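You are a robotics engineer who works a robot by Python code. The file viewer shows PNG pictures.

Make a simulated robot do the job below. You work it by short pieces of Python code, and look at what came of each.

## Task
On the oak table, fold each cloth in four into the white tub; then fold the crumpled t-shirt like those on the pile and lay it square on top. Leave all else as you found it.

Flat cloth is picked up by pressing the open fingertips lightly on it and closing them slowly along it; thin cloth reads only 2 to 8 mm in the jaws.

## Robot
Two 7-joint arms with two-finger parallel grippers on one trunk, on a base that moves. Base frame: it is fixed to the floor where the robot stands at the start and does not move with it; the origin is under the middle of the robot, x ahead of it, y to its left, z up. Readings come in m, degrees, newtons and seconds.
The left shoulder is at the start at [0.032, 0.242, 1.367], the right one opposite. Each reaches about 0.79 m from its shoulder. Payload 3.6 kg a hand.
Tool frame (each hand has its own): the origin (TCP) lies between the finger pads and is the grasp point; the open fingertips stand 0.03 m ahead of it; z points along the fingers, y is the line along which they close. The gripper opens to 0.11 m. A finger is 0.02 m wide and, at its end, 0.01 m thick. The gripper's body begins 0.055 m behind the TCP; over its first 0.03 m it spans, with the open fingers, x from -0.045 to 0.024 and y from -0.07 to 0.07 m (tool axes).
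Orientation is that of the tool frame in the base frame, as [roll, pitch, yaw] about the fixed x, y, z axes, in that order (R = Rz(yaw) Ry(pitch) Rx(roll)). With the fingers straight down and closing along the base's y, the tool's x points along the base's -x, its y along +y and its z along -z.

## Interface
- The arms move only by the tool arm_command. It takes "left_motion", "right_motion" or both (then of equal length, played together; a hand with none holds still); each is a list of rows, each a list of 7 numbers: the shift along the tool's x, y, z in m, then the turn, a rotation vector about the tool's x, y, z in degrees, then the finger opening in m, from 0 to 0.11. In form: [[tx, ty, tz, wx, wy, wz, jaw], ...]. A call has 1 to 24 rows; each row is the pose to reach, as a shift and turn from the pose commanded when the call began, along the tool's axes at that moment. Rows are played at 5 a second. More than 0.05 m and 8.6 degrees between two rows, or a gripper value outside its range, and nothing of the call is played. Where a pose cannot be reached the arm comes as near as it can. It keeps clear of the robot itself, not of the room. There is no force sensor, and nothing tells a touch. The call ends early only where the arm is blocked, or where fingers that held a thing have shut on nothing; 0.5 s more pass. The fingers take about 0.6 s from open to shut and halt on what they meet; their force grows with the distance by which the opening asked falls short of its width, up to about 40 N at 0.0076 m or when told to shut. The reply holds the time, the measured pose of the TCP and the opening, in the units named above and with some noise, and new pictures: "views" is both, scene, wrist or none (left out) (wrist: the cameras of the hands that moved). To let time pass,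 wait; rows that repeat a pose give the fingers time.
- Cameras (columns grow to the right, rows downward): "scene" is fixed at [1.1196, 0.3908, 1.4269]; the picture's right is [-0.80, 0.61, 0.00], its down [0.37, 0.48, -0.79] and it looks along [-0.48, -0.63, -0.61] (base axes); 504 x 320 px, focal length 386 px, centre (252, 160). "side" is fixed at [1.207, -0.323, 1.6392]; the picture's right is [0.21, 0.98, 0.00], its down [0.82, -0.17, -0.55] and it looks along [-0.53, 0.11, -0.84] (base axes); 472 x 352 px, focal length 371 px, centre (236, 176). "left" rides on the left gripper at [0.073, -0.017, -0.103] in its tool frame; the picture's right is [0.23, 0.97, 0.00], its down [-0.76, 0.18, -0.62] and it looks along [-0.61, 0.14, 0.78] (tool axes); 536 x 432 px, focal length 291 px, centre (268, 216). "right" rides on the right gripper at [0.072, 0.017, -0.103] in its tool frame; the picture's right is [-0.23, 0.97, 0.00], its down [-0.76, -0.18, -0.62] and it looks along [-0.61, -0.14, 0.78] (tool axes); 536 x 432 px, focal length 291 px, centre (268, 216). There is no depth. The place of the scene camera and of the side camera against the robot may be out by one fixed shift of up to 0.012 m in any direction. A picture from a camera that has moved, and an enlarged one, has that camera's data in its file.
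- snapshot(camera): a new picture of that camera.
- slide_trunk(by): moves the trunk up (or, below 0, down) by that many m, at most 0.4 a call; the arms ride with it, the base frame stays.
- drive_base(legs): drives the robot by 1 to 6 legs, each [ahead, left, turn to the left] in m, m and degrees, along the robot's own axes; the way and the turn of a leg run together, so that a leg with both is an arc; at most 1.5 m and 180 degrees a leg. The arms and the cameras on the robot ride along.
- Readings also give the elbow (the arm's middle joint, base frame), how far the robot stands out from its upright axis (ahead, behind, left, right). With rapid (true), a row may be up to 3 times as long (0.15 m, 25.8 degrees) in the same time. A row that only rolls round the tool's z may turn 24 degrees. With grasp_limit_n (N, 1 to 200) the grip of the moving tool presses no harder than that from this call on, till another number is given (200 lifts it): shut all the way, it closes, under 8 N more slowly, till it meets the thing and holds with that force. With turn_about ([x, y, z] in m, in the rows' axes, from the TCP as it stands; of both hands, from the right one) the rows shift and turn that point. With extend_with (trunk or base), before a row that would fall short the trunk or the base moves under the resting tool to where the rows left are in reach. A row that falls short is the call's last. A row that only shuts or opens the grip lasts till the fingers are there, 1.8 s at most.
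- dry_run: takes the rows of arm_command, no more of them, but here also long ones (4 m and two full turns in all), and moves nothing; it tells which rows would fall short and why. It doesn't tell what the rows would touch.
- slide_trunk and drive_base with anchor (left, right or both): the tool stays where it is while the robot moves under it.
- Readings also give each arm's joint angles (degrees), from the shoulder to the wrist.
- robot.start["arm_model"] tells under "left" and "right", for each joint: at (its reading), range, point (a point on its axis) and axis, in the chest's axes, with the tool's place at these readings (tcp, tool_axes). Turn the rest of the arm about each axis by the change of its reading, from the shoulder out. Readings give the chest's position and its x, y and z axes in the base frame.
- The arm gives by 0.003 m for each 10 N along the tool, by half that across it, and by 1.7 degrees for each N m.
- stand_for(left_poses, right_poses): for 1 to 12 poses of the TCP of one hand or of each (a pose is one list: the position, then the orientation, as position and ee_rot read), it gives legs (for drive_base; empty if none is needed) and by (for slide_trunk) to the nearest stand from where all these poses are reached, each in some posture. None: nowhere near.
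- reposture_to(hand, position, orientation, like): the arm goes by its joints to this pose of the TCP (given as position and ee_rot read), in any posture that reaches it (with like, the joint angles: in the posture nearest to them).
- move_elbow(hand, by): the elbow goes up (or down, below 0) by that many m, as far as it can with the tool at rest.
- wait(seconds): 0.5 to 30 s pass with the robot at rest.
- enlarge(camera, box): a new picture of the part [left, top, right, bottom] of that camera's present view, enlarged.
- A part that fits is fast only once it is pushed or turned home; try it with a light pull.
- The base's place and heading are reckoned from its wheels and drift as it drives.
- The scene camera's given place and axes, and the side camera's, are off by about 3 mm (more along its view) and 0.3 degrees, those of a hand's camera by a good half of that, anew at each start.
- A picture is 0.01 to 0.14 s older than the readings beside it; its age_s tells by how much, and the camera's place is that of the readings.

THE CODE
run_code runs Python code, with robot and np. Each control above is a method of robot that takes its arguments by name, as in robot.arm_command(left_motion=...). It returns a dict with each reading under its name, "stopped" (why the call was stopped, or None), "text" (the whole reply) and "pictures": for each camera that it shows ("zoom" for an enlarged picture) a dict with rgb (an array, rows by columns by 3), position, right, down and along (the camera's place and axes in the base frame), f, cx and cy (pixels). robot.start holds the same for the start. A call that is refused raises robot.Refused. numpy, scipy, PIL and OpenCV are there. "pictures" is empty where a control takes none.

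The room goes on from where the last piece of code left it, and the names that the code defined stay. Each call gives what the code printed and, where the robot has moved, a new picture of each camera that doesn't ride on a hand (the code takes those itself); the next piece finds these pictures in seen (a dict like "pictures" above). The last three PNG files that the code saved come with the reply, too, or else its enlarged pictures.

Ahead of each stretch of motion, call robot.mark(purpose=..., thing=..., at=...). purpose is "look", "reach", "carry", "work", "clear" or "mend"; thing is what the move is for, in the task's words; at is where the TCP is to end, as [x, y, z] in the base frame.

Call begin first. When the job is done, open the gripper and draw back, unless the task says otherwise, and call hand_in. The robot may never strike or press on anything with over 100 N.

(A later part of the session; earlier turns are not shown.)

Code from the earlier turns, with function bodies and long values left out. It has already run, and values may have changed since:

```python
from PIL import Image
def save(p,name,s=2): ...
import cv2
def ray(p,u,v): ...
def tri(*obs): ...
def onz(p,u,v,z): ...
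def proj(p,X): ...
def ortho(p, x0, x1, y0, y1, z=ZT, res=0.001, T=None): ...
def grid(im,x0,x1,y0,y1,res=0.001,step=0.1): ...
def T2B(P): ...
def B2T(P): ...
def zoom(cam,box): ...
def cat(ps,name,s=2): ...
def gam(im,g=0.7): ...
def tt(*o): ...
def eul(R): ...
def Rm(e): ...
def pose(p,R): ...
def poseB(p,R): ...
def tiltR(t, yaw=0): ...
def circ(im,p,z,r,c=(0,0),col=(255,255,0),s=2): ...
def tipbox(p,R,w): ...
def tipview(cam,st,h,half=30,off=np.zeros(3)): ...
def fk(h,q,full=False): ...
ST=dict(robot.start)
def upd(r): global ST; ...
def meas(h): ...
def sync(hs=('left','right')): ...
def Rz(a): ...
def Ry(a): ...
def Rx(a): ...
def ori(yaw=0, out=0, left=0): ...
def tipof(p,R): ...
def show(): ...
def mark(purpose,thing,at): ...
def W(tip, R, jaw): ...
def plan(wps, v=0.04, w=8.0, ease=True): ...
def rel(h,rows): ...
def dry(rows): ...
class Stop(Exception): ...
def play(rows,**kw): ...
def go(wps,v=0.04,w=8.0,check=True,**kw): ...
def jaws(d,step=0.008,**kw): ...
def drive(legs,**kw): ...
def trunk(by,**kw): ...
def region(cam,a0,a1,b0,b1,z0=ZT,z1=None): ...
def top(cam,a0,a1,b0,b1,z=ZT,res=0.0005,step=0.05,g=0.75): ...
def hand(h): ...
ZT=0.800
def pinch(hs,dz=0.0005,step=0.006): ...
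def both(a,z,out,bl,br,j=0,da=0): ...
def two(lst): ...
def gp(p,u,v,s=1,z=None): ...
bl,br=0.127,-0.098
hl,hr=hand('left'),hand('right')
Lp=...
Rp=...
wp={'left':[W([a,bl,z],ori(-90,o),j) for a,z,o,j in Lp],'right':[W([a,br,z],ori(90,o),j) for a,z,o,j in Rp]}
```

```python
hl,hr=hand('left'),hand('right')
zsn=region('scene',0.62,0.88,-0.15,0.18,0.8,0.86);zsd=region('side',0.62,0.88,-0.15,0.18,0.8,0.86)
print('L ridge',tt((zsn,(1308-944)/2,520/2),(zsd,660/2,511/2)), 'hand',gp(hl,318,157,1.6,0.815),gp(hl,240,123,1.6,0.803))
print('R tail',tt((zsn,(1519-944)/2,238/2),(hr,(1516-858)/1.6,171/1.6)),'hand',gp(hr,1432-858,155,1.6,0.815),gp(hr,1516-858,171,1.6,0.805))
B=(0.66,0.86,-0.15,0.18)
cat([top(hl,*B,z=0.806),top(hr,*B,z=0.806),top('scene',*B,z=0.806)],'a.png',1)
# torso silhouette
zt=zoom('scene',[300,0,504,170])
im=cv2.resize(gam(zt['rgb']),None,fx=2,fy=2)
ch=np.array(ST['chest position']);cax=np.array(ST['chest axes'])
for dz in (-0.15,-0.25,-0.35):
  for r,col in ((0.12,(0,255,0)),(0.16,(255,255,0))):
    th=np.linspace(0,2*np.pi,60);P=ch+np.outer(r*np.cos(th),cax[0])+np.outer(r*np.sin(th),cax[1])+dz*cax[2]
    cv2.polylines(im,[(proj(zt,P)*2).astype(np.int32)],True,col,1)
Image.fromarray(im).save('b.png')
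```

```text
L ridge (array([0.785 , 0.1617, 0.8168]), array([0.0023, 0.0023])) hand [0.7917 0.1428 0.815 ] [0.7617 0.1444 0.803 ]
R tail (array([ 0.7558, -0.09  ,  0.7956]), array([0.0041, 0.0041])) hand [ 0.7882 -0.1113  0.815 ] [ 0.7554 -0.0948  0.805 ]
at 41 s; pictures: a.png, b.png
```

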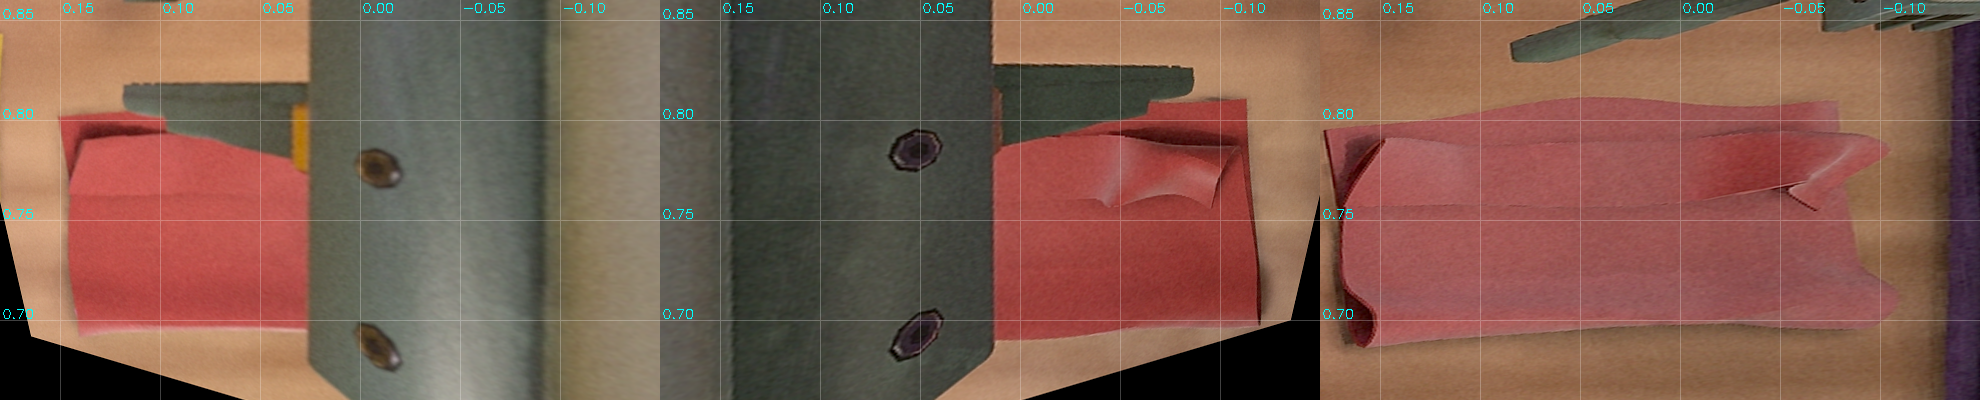

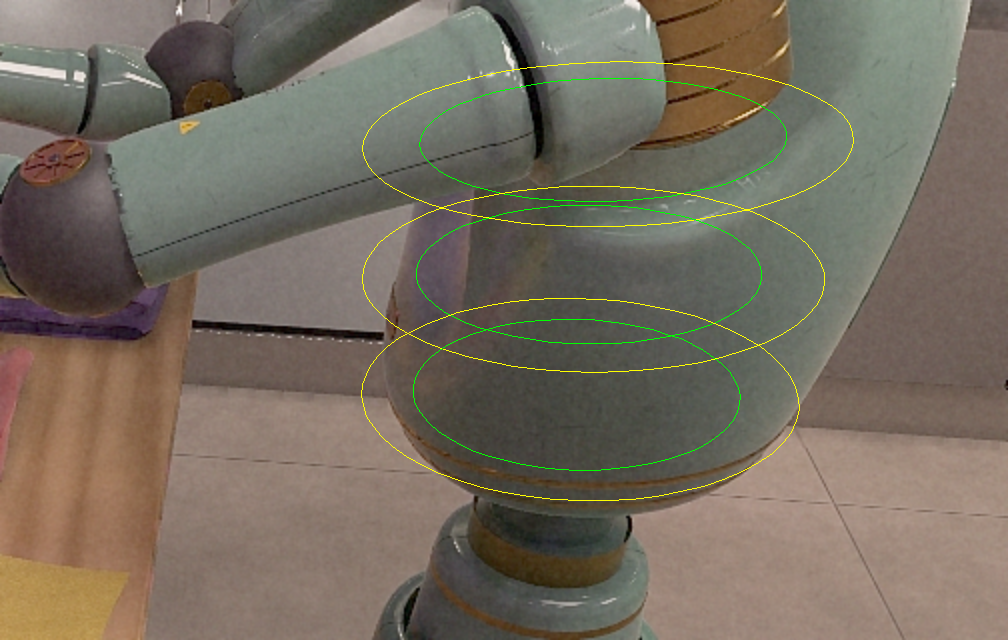

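```python
mark('mend','red cloth',[0.78,0.02,0.833])
PL=np.array([0.782,0.123]);PR=np.array([0.779,-0.088])
wp={'left':[W([*PL,0.835],ori(-90),0.044),W([*PL,0.803],ori(-90),0.044)],'right':[W([*PR,0.835],ori(90),0.044),W([*PR,0.803],ori(90),0.044)]}
go(wp,v=[0.02,0.01]);show()
pinch(['left','right'],dz=0.0004);show()
zl,zr=zoom('left',[190,90,370,235]),zoom('right',[170,90,350,235])
wp={'left':[W([PL[0]-0.02,PL[1],0.86],ori(-90),0)],'right':[W([PR[0]-0.02,PR[1],0.86],ori(90),0)]}
go(wp,v=0.015);show()
cat([zl,zr],'b.png',1.5)
cat([region('side',0.62,0.88,-0.15,0.18,0.8,0.86),region('scene',0.62,0.88,-0.15,0.18,0.8,0.86)],'a.png')
```

```text
left tip [0.7823 0.1234 0.8023] err mm [ 0.1  0.1 -0.7] z [ 0.01  0.01 -1.  ] w 0.0436 q [ 69.  19. -81.  72.  94. -98.  -6.] elb [0.59 0.34 1.08]
right tip [ 0.7796 -0.088   0.8027] err mm [ 0.4 -0.2 -0.3] z [ 0.01  0.01 -1.  ] w 0.0442 q [ 42.  -5. -21.  71. 140. 132.  62.] elb [ 0.51 -0.19  0.98]
base [0.2567 0.0239] -1.2000000000000028 chest [0.2967 0.0228 1.2179] pitch 7.0 trunk [-0.331, 0.432] t 42.8
left tip [0.7821 0.1219 0.8064] err mm [ 0.1 -1.2  3. ] z [-0.  0. -1.] w 0.0036 q [ 69.  19. -80.  72.  95. -99.  -6.] elb [0.59 0.33 1.08]
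right tip [ 0.7795 -0.0882  0.8034] err mm [ 0.4 -0.2  0. ] z [ 0.  0. -1.] w 0.0026 q [ 42.  -5. -21.  71. 140. 133.  62.] elb [ 0.51 -0.19  0.98]
base [0.2567 0.0239] -1.2000000000000028 chest [0.2961 0.0226 1.2177] pitch 6.9 trunk [-0.331, 0.432] t 45.8
left tip [0.762  0.1234 0.86  ] err mm [-0.   0.2  0. ] z [ 0.    0.01 -1.  ] w 0.0026 q [  74.   24.  -81.   85.  103. -106.    4.] elb [0.6  0.36 1.1 ]
right tip [ 0.7591 -0.0877  0.8598] err mm [ 0.1  0.3 -0.2] z [ 0.  0. -1.] w 0.0026 q [ 44.   2. -30.  84. 137. 154.  57.] elb [ 0.52 -0.22  0.98]
base [0.2567 0.0239] -1.2000000000000028 chest [0.2968 0.0228 1.2177] pitch 7.0 trunk [-0.331, 0.432] t 47.3
at 48 s; pictures: scene, side, b.png, a.png
```

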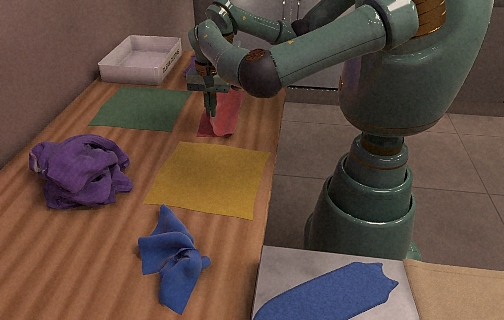

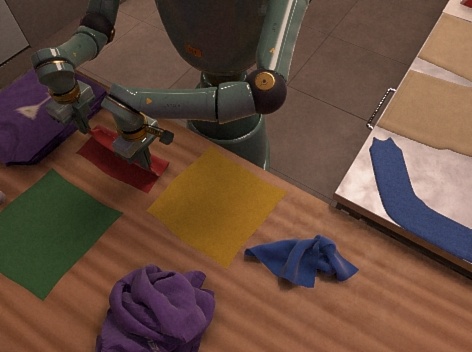

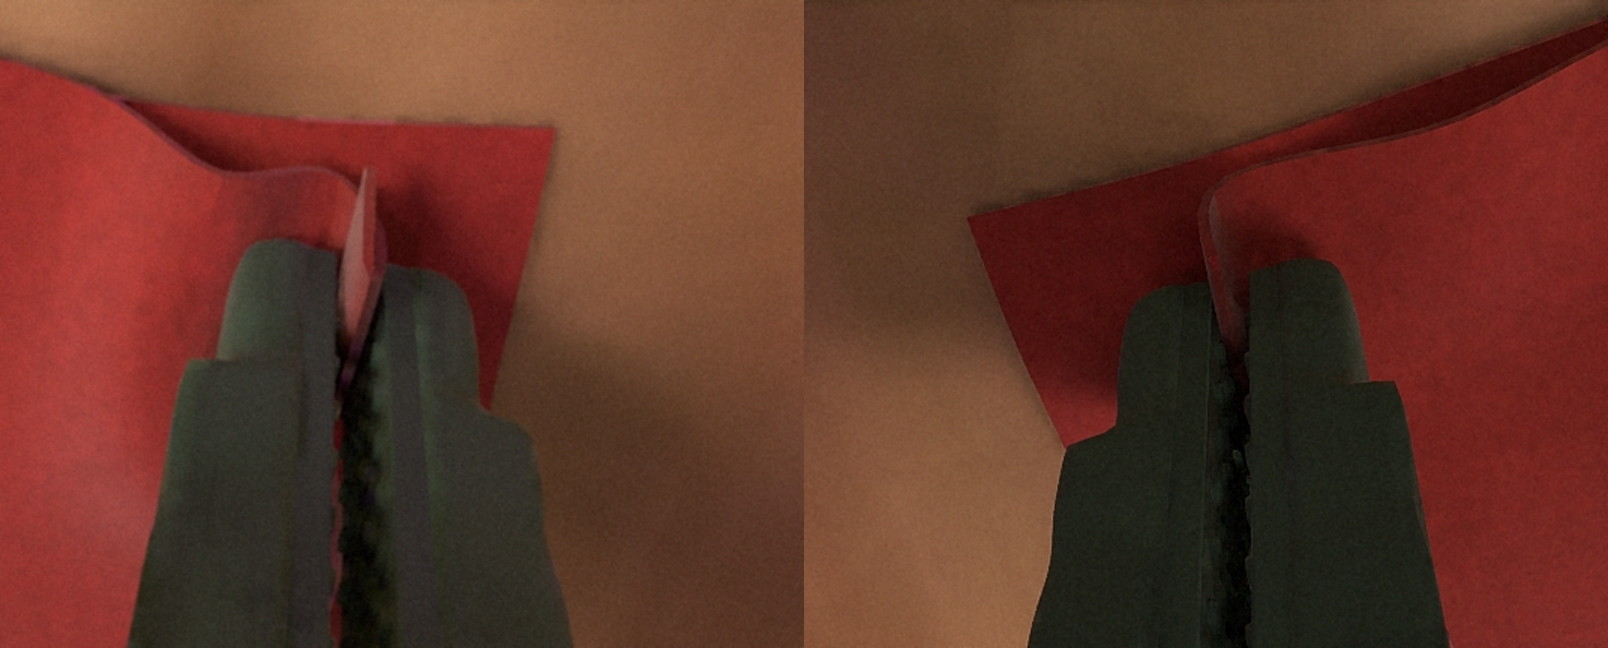

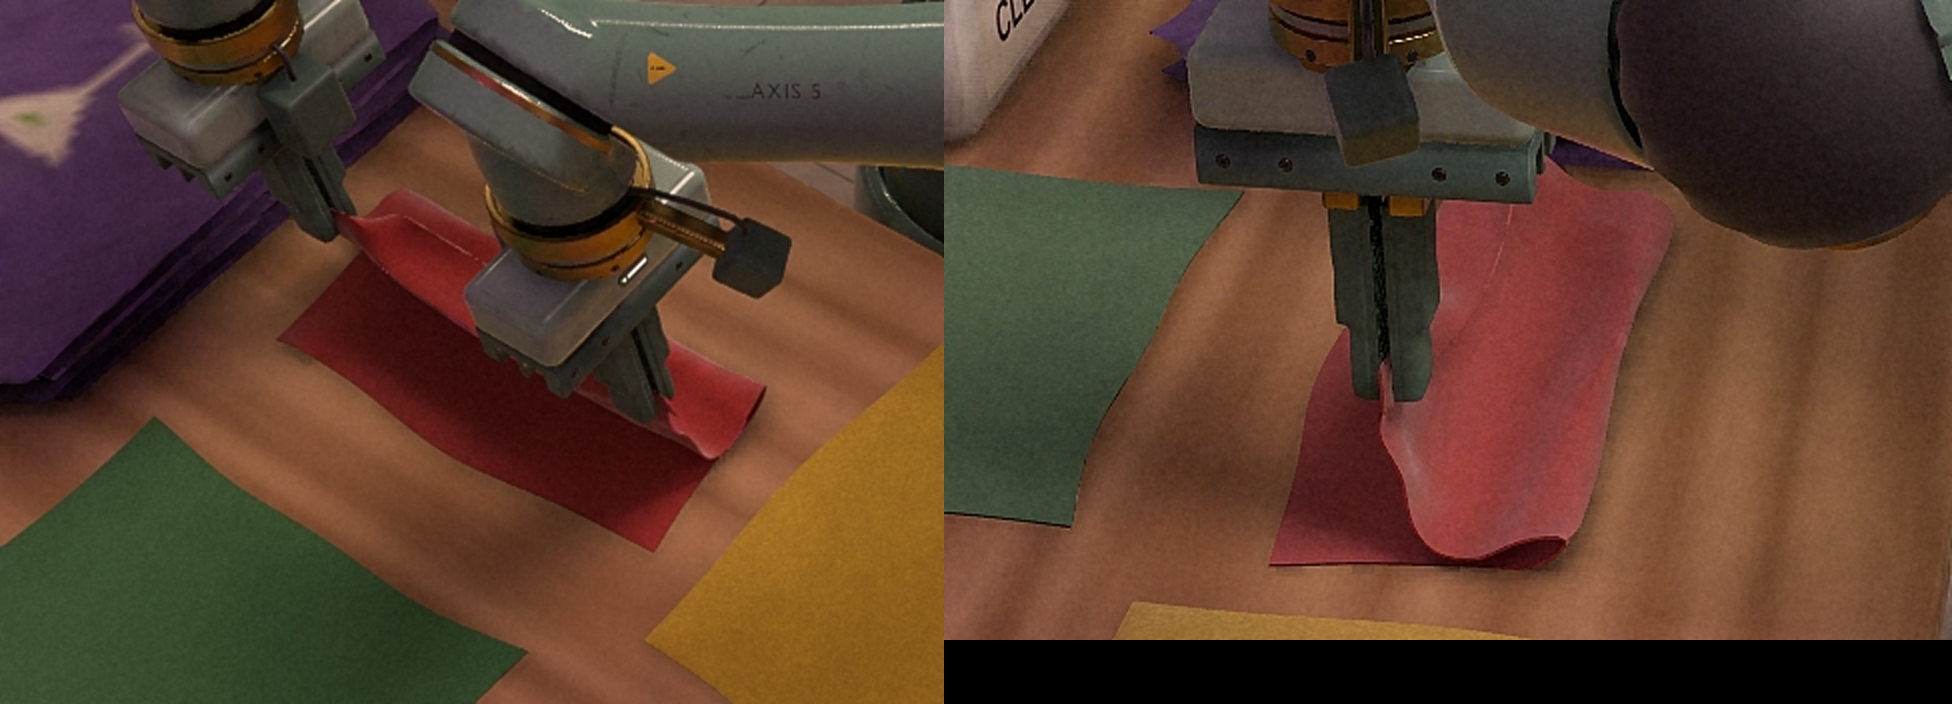

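```python
mark('work','red cloth',[0.66,0.02,1.08])
bl,br=0.128,-0.093
wp=two([both(0.735,0.93,5,bl,br),both(0.70,1.0,12,bl,br),both(0.66,1.05,18,bl,br)])
go(wp,v=0.03);show()
cat([region('side',0.58,0.85,-0.15,0.18,0.8,1.08),region('scene',0.58,0.85,-0.15,0.18,0.8,1.08)],'a.png')
cat([hand('left'),hand('right')],'b.png',1.6)
```

```text
right hand would fall short: row 7, 8, 9 (row 7: joint 5, 6 at its end (1 is at the shoulder); short by 0.012 m and 1.0 degrees; another posture of the arm reaches the last pose; with extend_with the robot looks for a place from which the rows are in reach)
Traceback (most recent call last):
  File "code21", line 5, in <module>
    go(wp,v=0.03);show()
    ~~^^^^^^^^^^^
  File "code9", line 73, in go
    if 'every row is in reach' not in t: print(t);raise Stop('dry run')
                                                  ^^^^^^^^^^^^^^^^^^^^^
Stop: dry run
at 48 s; pictures: scene, side
```

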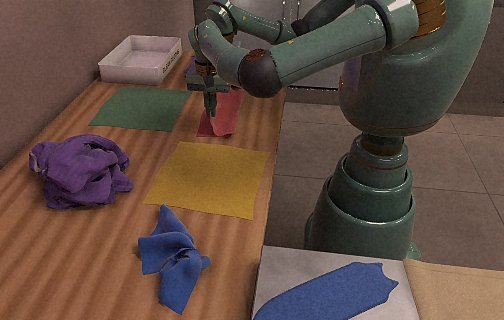

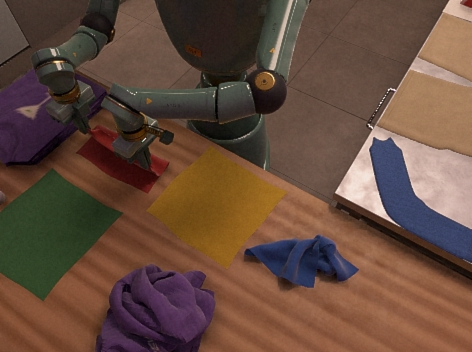

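```python
for outs,a3 in (((10,22,32),0.68),((12,28,40),0.68),((12,28,40),0.72),((15,35,50),0.68)):
    wp=two([both(0.745,0.93,outs[0],bl,br),both(0.72,1.0,outs[1],bl,br),both(a3,1.045,outs[2],bl,br)])
    print(outs,a3,dry(plan(wp,0.03)))
```

```text
(10, 22, 32) 0.68 every row is in reach
(12, 28, 40) 0.68 every row is in reach
(12, 28, 40) 0.72 every row is in reach
(15, 35, 50) 0.68 left hand would fall short: row 9 (row 9: joint 4 at its end (1 is at the shoulder); short by 0.006 m and 1.0 degrees; the last pose is in reach with the trunk moved by 0.05 m; with extend_with the robot looks for a place from which the rows are in reach)
right hand would fall short: row 9 (row 9: joint 4, 6 at its end (1 is at the shoulder); short by 0.005 m and 1.0 degrees; the last pose is in reach with the trunk moved by 0.05 m; with extend_with the robot looks for a place from which the rows are in reach)
at 48 s; pictures: scene, side
```

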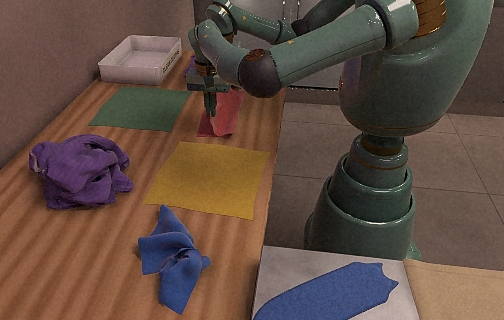

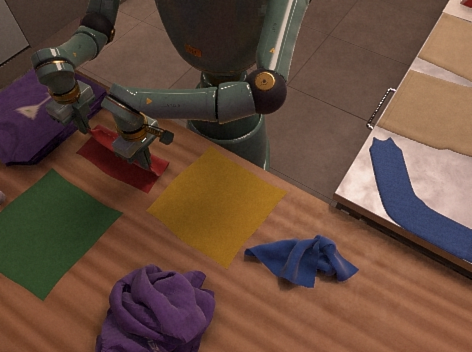

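```python
wp=two([both(0.745,0.93,10,bl,br),both(0.72,1.0,22,bl,br),both(0.69,1.045,32,bl,br)])
go(wp,v=0.03);show()
cat([region('side',0.58,0.85,-0.15,0.18,0.8,1.08),region('scene',0.58,0.85,-0.15,0.18,0.8,1.08)],'a.png')
cat([hand('left'),hand('right')],'b.png',1.6)
```

```text
left tip [0.6897 0.1264 1.0445] err mm [-0.2 -1.7 -0.4] z [ 0.53  0.   -0.85] w 0.0026 q [  97.   35.  -86.  134.  103. -121.   49.] elb [0.6  0.41 1.22]
right tip [ 0.6889 -0.0925  1.0438] err mm [-1.1  0.4 -1.2] z [ 0.53  0.   -0.85] w 0.0026 q [ 68.  27. -58. 134. 151. 165.  92.] elb [ 0.57 -0.35  1.09]
base [0.2567 0.0239] -1.2000000000000028 chest [0.2969 0.0228 1.2168] pitch 7.0 trunk [-0.331, 0.432] t 49.8
at 51 s; pictures: scene, side, a.png, b.png
```

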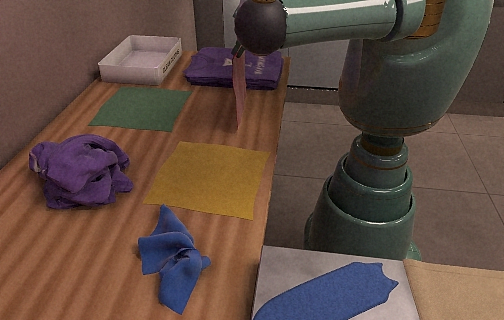

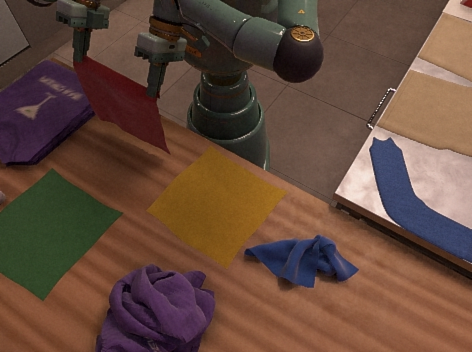

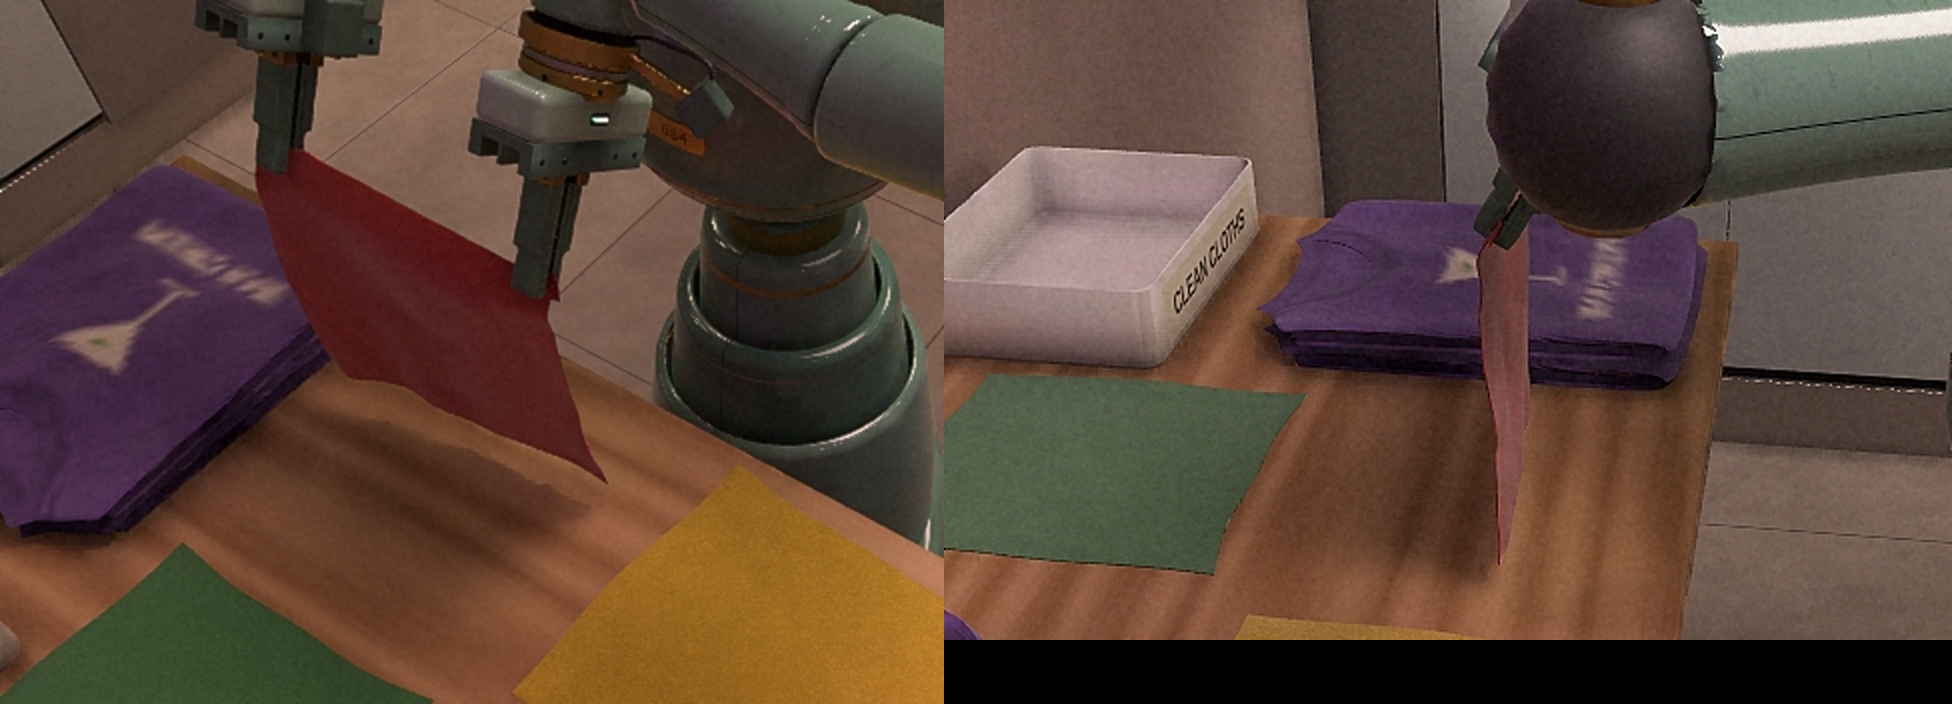

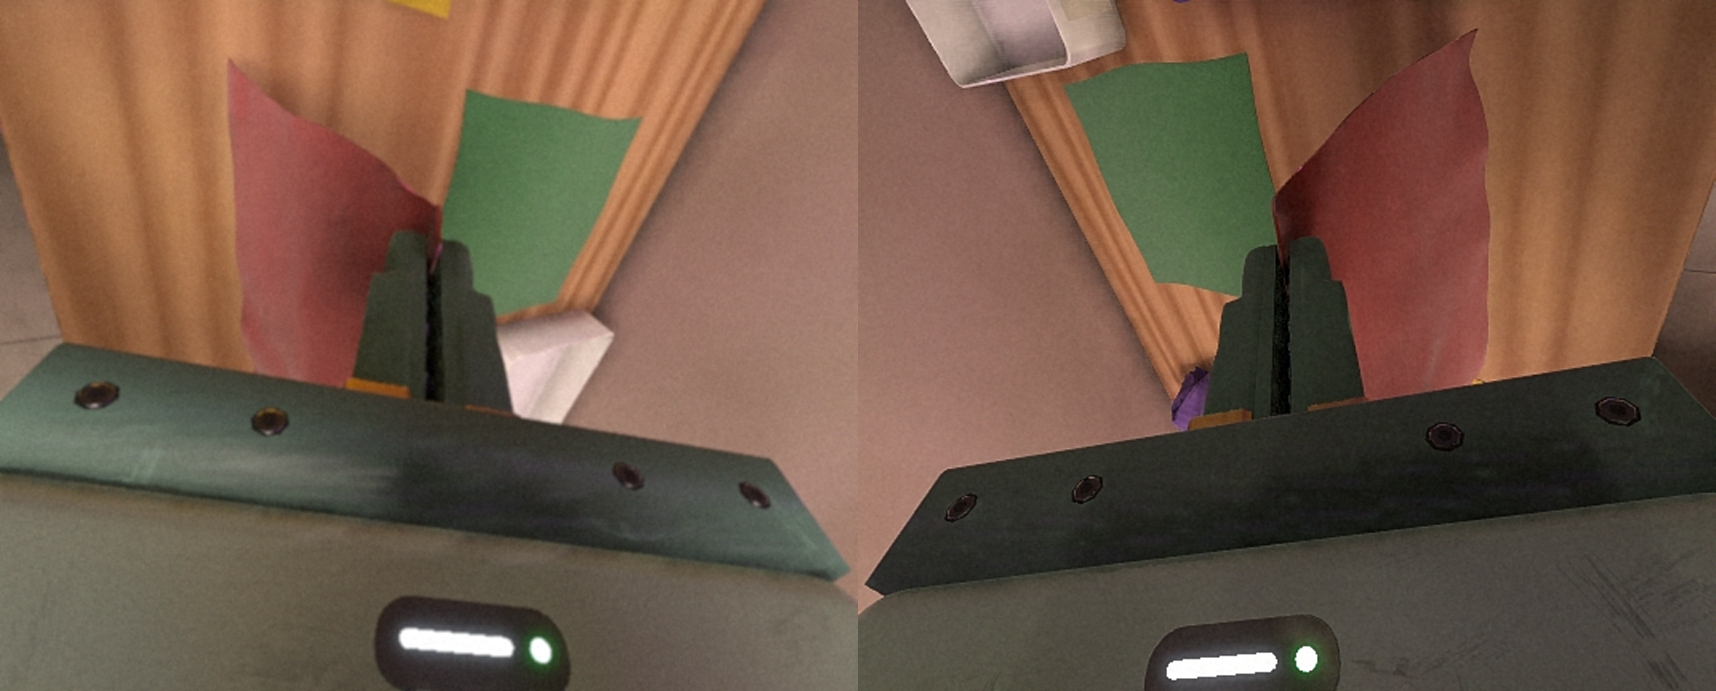

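```python
bl,br=0.126,-0.092
wp=two([both(0.705,1.025,32,bl,br),both(0.745,1.0,32,bl,br),both(0.80,0.955,32,bl,br),both(0.85,0.90,32,bl,br)])
go(wp,v=0.022);show()
zsd,zsn=region('side',0.62,0.88,-0.15,0.18,0.8,0.92),region('scene',0.62,0.88,-0.15,0.18,0.8,0.92)
cat([zsd,zsn],'a.png')
hl,hr=hand('left'),hand('right')
cat([hl,hr],'b.png',1.6)
B=(0.62,0.92,-0.15,0.18)
cat([top(hl,*B),top(hr,*B),top('scene',*B)],'c.png',1)
```

```text
left tip [0.8498 0.1253 0.9003] err mm [-0.3 -0.8  0.3] z [ 0.53  0.   -0.85] w 0.0026 q [ 74.  28. -83.  94.  66. -91.   8.] elb [0.59 0.38 1.11]
right tip [ 0.85   -0.0916  0.8994] err mm [ 0.   0.4 -0.6] z [ 0.53  0.   -0.85] w 0.0026 q [ 39.   1. -26.  92. 145. 112.  79.] elb [ 0.5  -0.21  0.97]
base [0.2567 0.0239] -1.2000000000000028 chest [0.2965 0.0228 1.2173] pitch 7.0 trunk [-0.331, 0.432] t 55.8
at 56 s; pictures: scene, side, a.png, b.png, c.png
```

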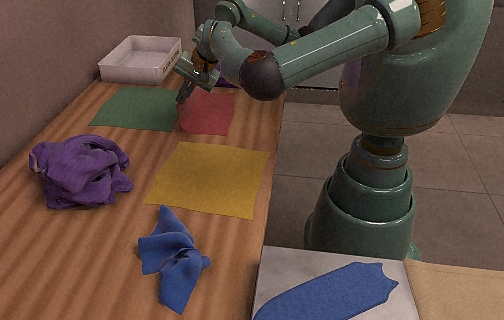

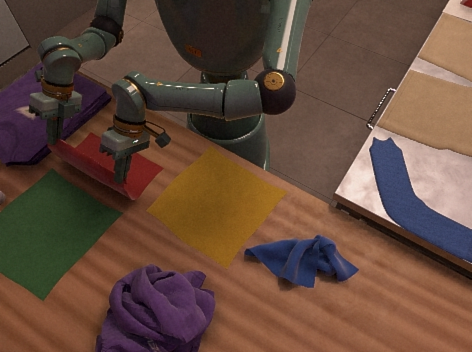

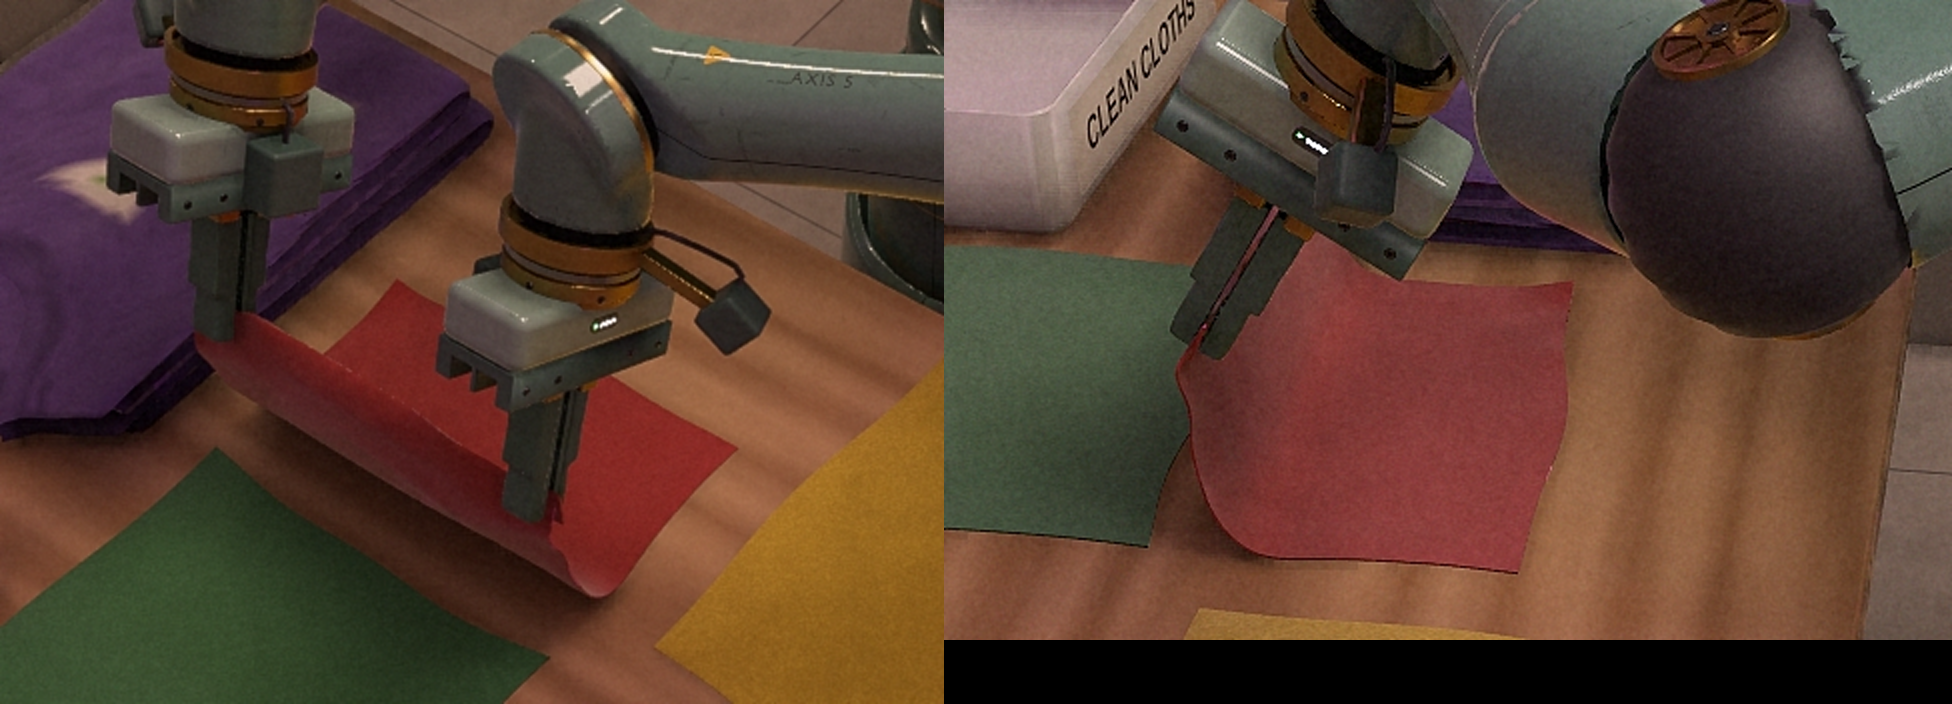

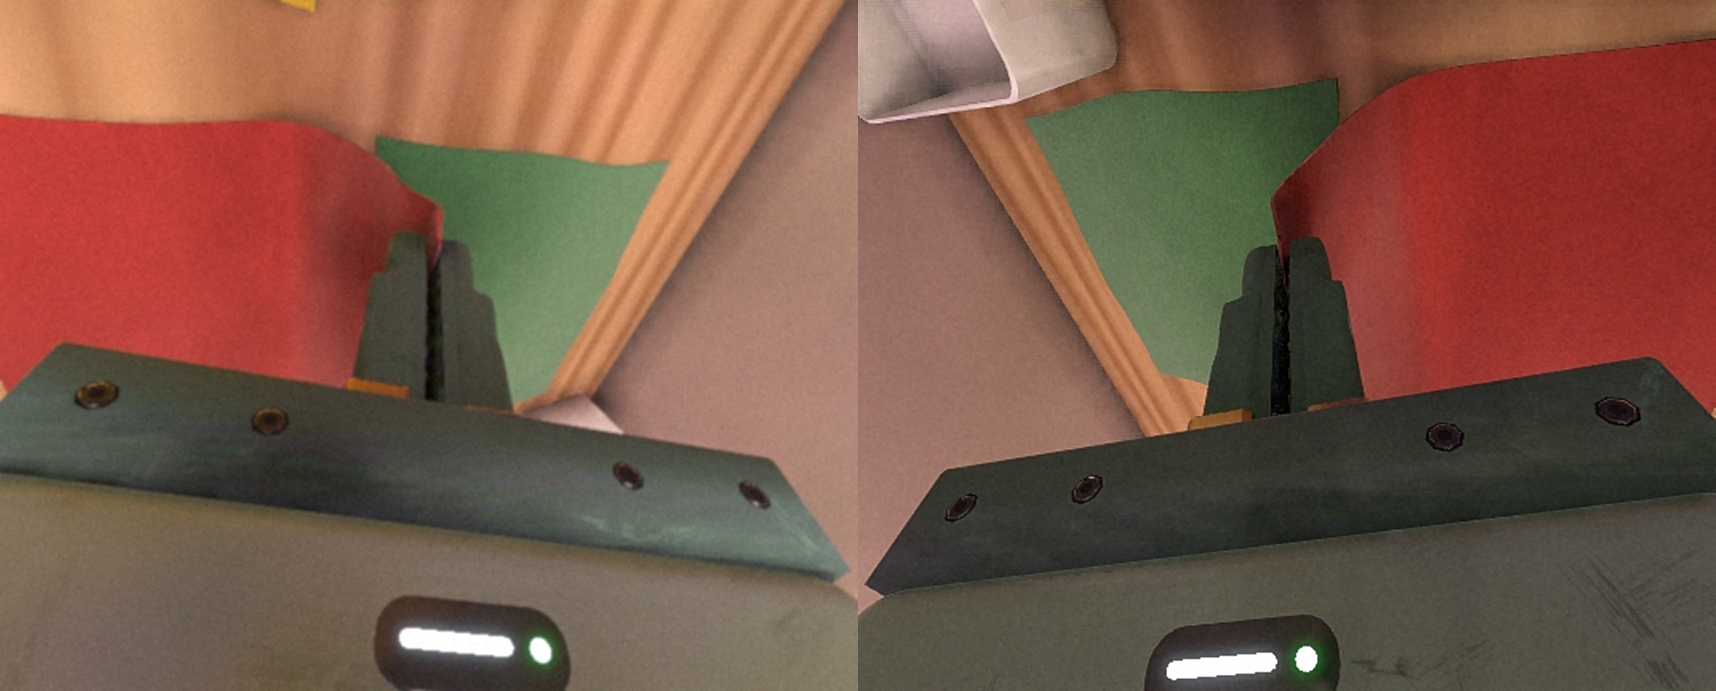

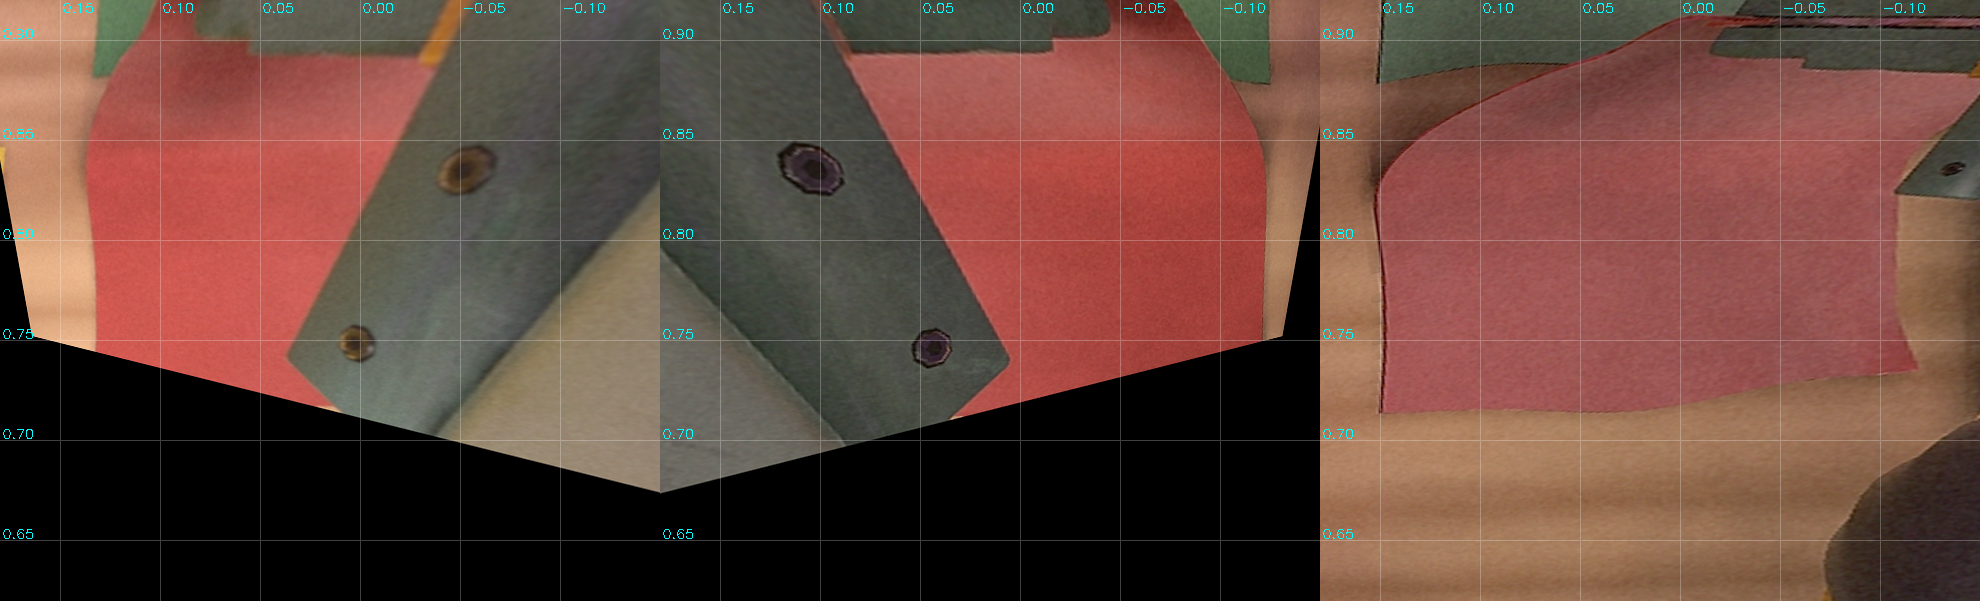

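```python
mark('work','red cloth',[0.76,0.015,0.853])
bl,br=0.123,-0.095
wp=two([both(0.825,0.892,25,bl,br,da=-0.003),both(0.79,0.872,14,bl,br,da=-0.003),both(0.768,0.846,5,bl,br,da=-0.003),both(0.76,0.824,0,bl,br,da=-0.003)])
go(wp,v=0.017);show()
zsd,zsn=region('side',0.66,0.88,-0.15,0.18,0.8,0.85),region('scene',0.66,0.88,-0.15,0.18,0.8,0.85)
cat([zsd,zsn],'a.png')
hl,hr=hand('left'),hand('right')
cat([hl,hr],'b.png',1.6)
```

```text
left tip [0.7566 0.1226 0.8238] err mm [-0.5 -0.5 -0.2] z [ 0.  0. -1.] w 0.0026 q [  71.   24.  -84.   83.   98. -100.    1.] elb [0.59 0.36 1.09]
right tip [ 0.7637 -0.0942  0.8232] err mm [ 0.4  0.7 -0.8] z [ 0.01  0.   -1.  ] w 0.0026 q [ 42.   2. -29.  80. 144. 140.  64.] elb [ 0.51 -0.22  0.97]
base [0.2567 0.0239] -1.2000000000000028 chest [0.2966 0.0229 1.2173] pitch 7.0 trunk [-0.331, 0.432] t 58.1
at 59 s; pictures: scene, side, a.png, b.png
```

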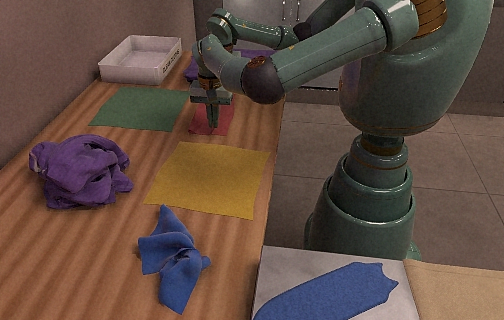

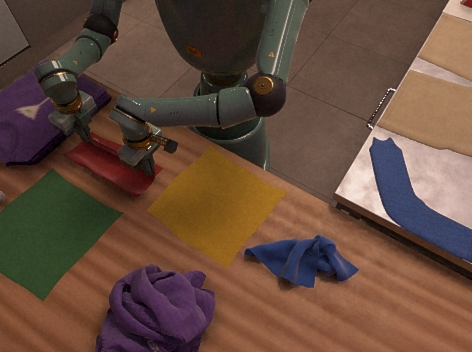

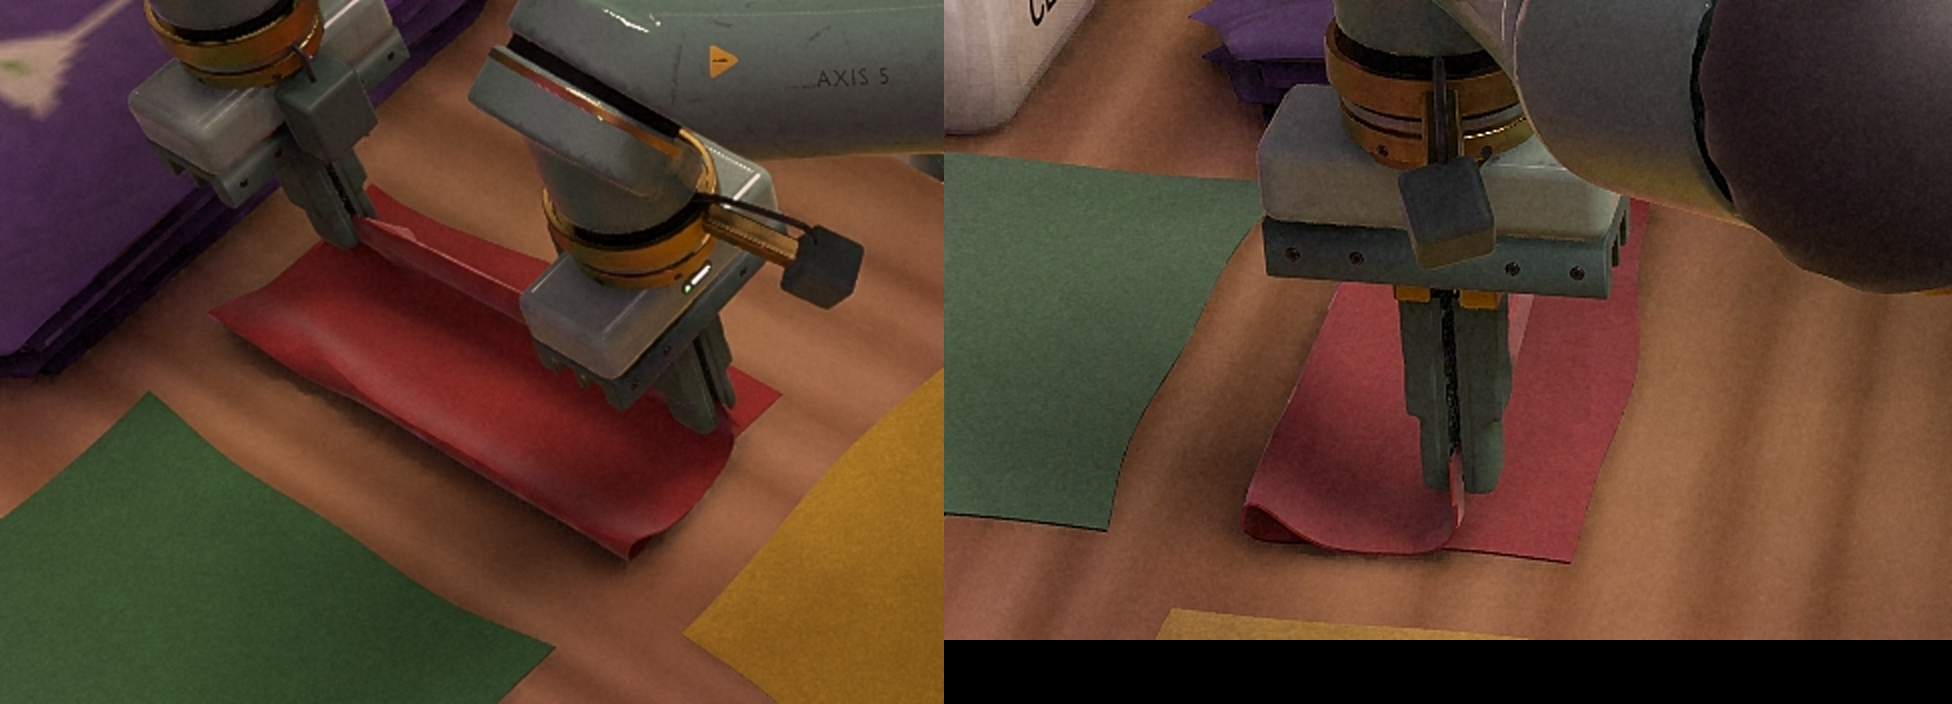

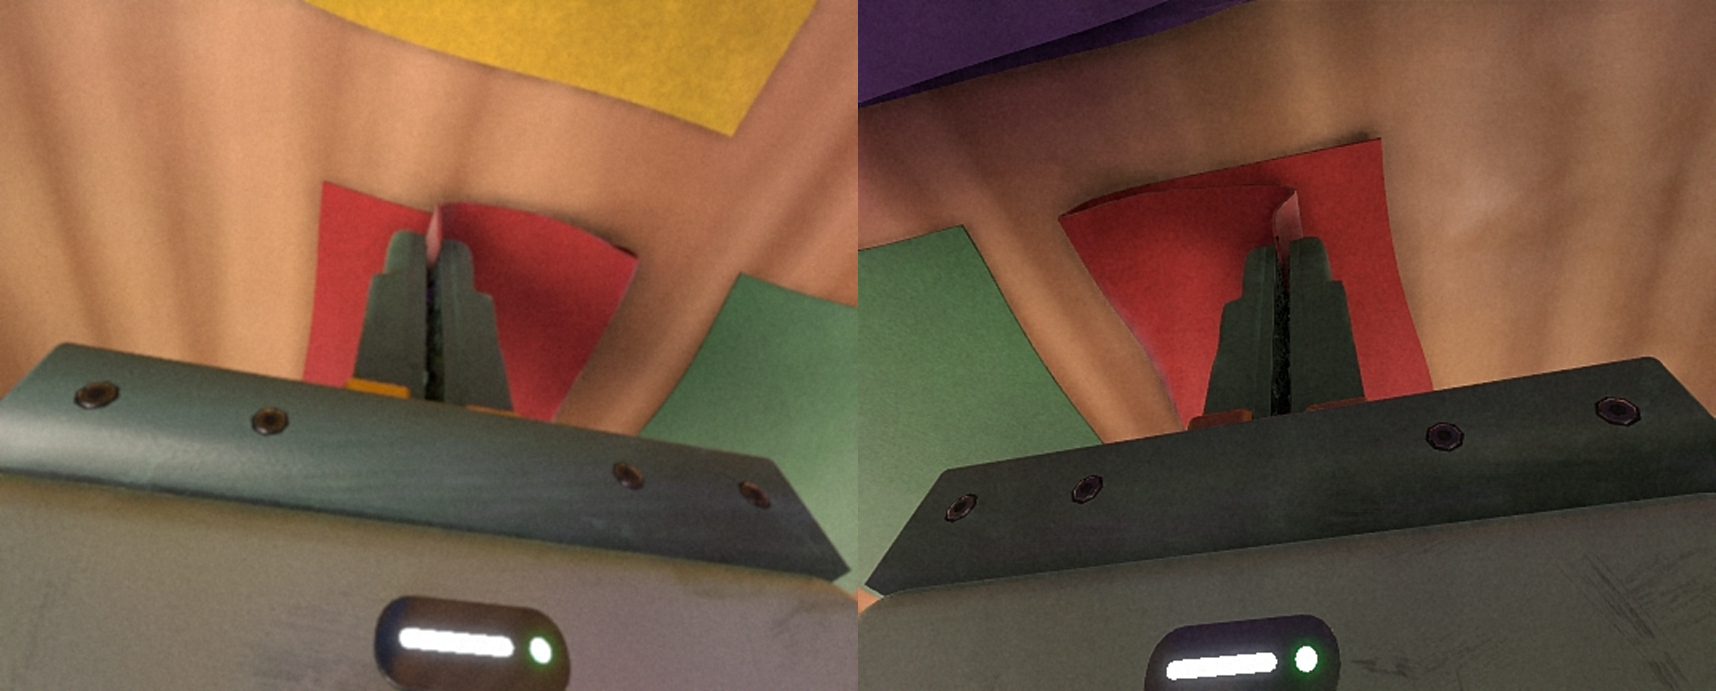

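```python
mark('clear','red cloth',[0.75,0.015,0.91])
wp=two([both(0.753,0.824,0,bl,br,0,da=-0.003),both(0.75,0.825,0,bl,br,0.025,da=-0.003),both(0.748,0.83,0,bl,br,0.05,da=-0.003),both(0.748,0.88,0,bl,br,0.05,da=-0.003)])
go(wp,v=[0.01,0.002,0.003,0.02]);show()
zsd,zsn=region('side',0.66,0.88,-0.15,0.18,0.8,0.85),region('scene',0.66,0.88,-0.15,0.18,0.8,0.85)
cat([zsd,zsn],'a.png')
hl,hr=hand('left'),hand('right')
cat([hl,hr],'b.png',1.6)
B=(0.66,0.90,-0.15,0.18)
cat([top(hl,*B,z=0.802),top(hr,*B,z=0.802),top('side',*B,z=0.802)],'c.png',1)
```

```text
left tip [0.7459 0.1231 0.88  ] err mm [ 0.7 -0.1  0. ] z [ 0.01  0.01 -1.  ] w 0.0495 q [  78.   26.  -84.   91.  106. -106.    9.] elb [0.6  0.37 1.12]
right tip [ 0.7511 -0.0954  0.8798] err mm [-0.1 -0.5 -0.2] z [ 0.  0. -1.] w 0.0495 q [ 48.   9. -37.  89. 146. 156.  62.] elb [ 0.53 -0.26  1.  ]
base [0.2567 0.0239] -1.2000000000000028 chest [0.2967 0.0231 1.2175] pitch 7.0 trunk [-0.331, 0.432] t 61.6
at 62 s; pictures: scene, side, a.png, b.png, c.png
```

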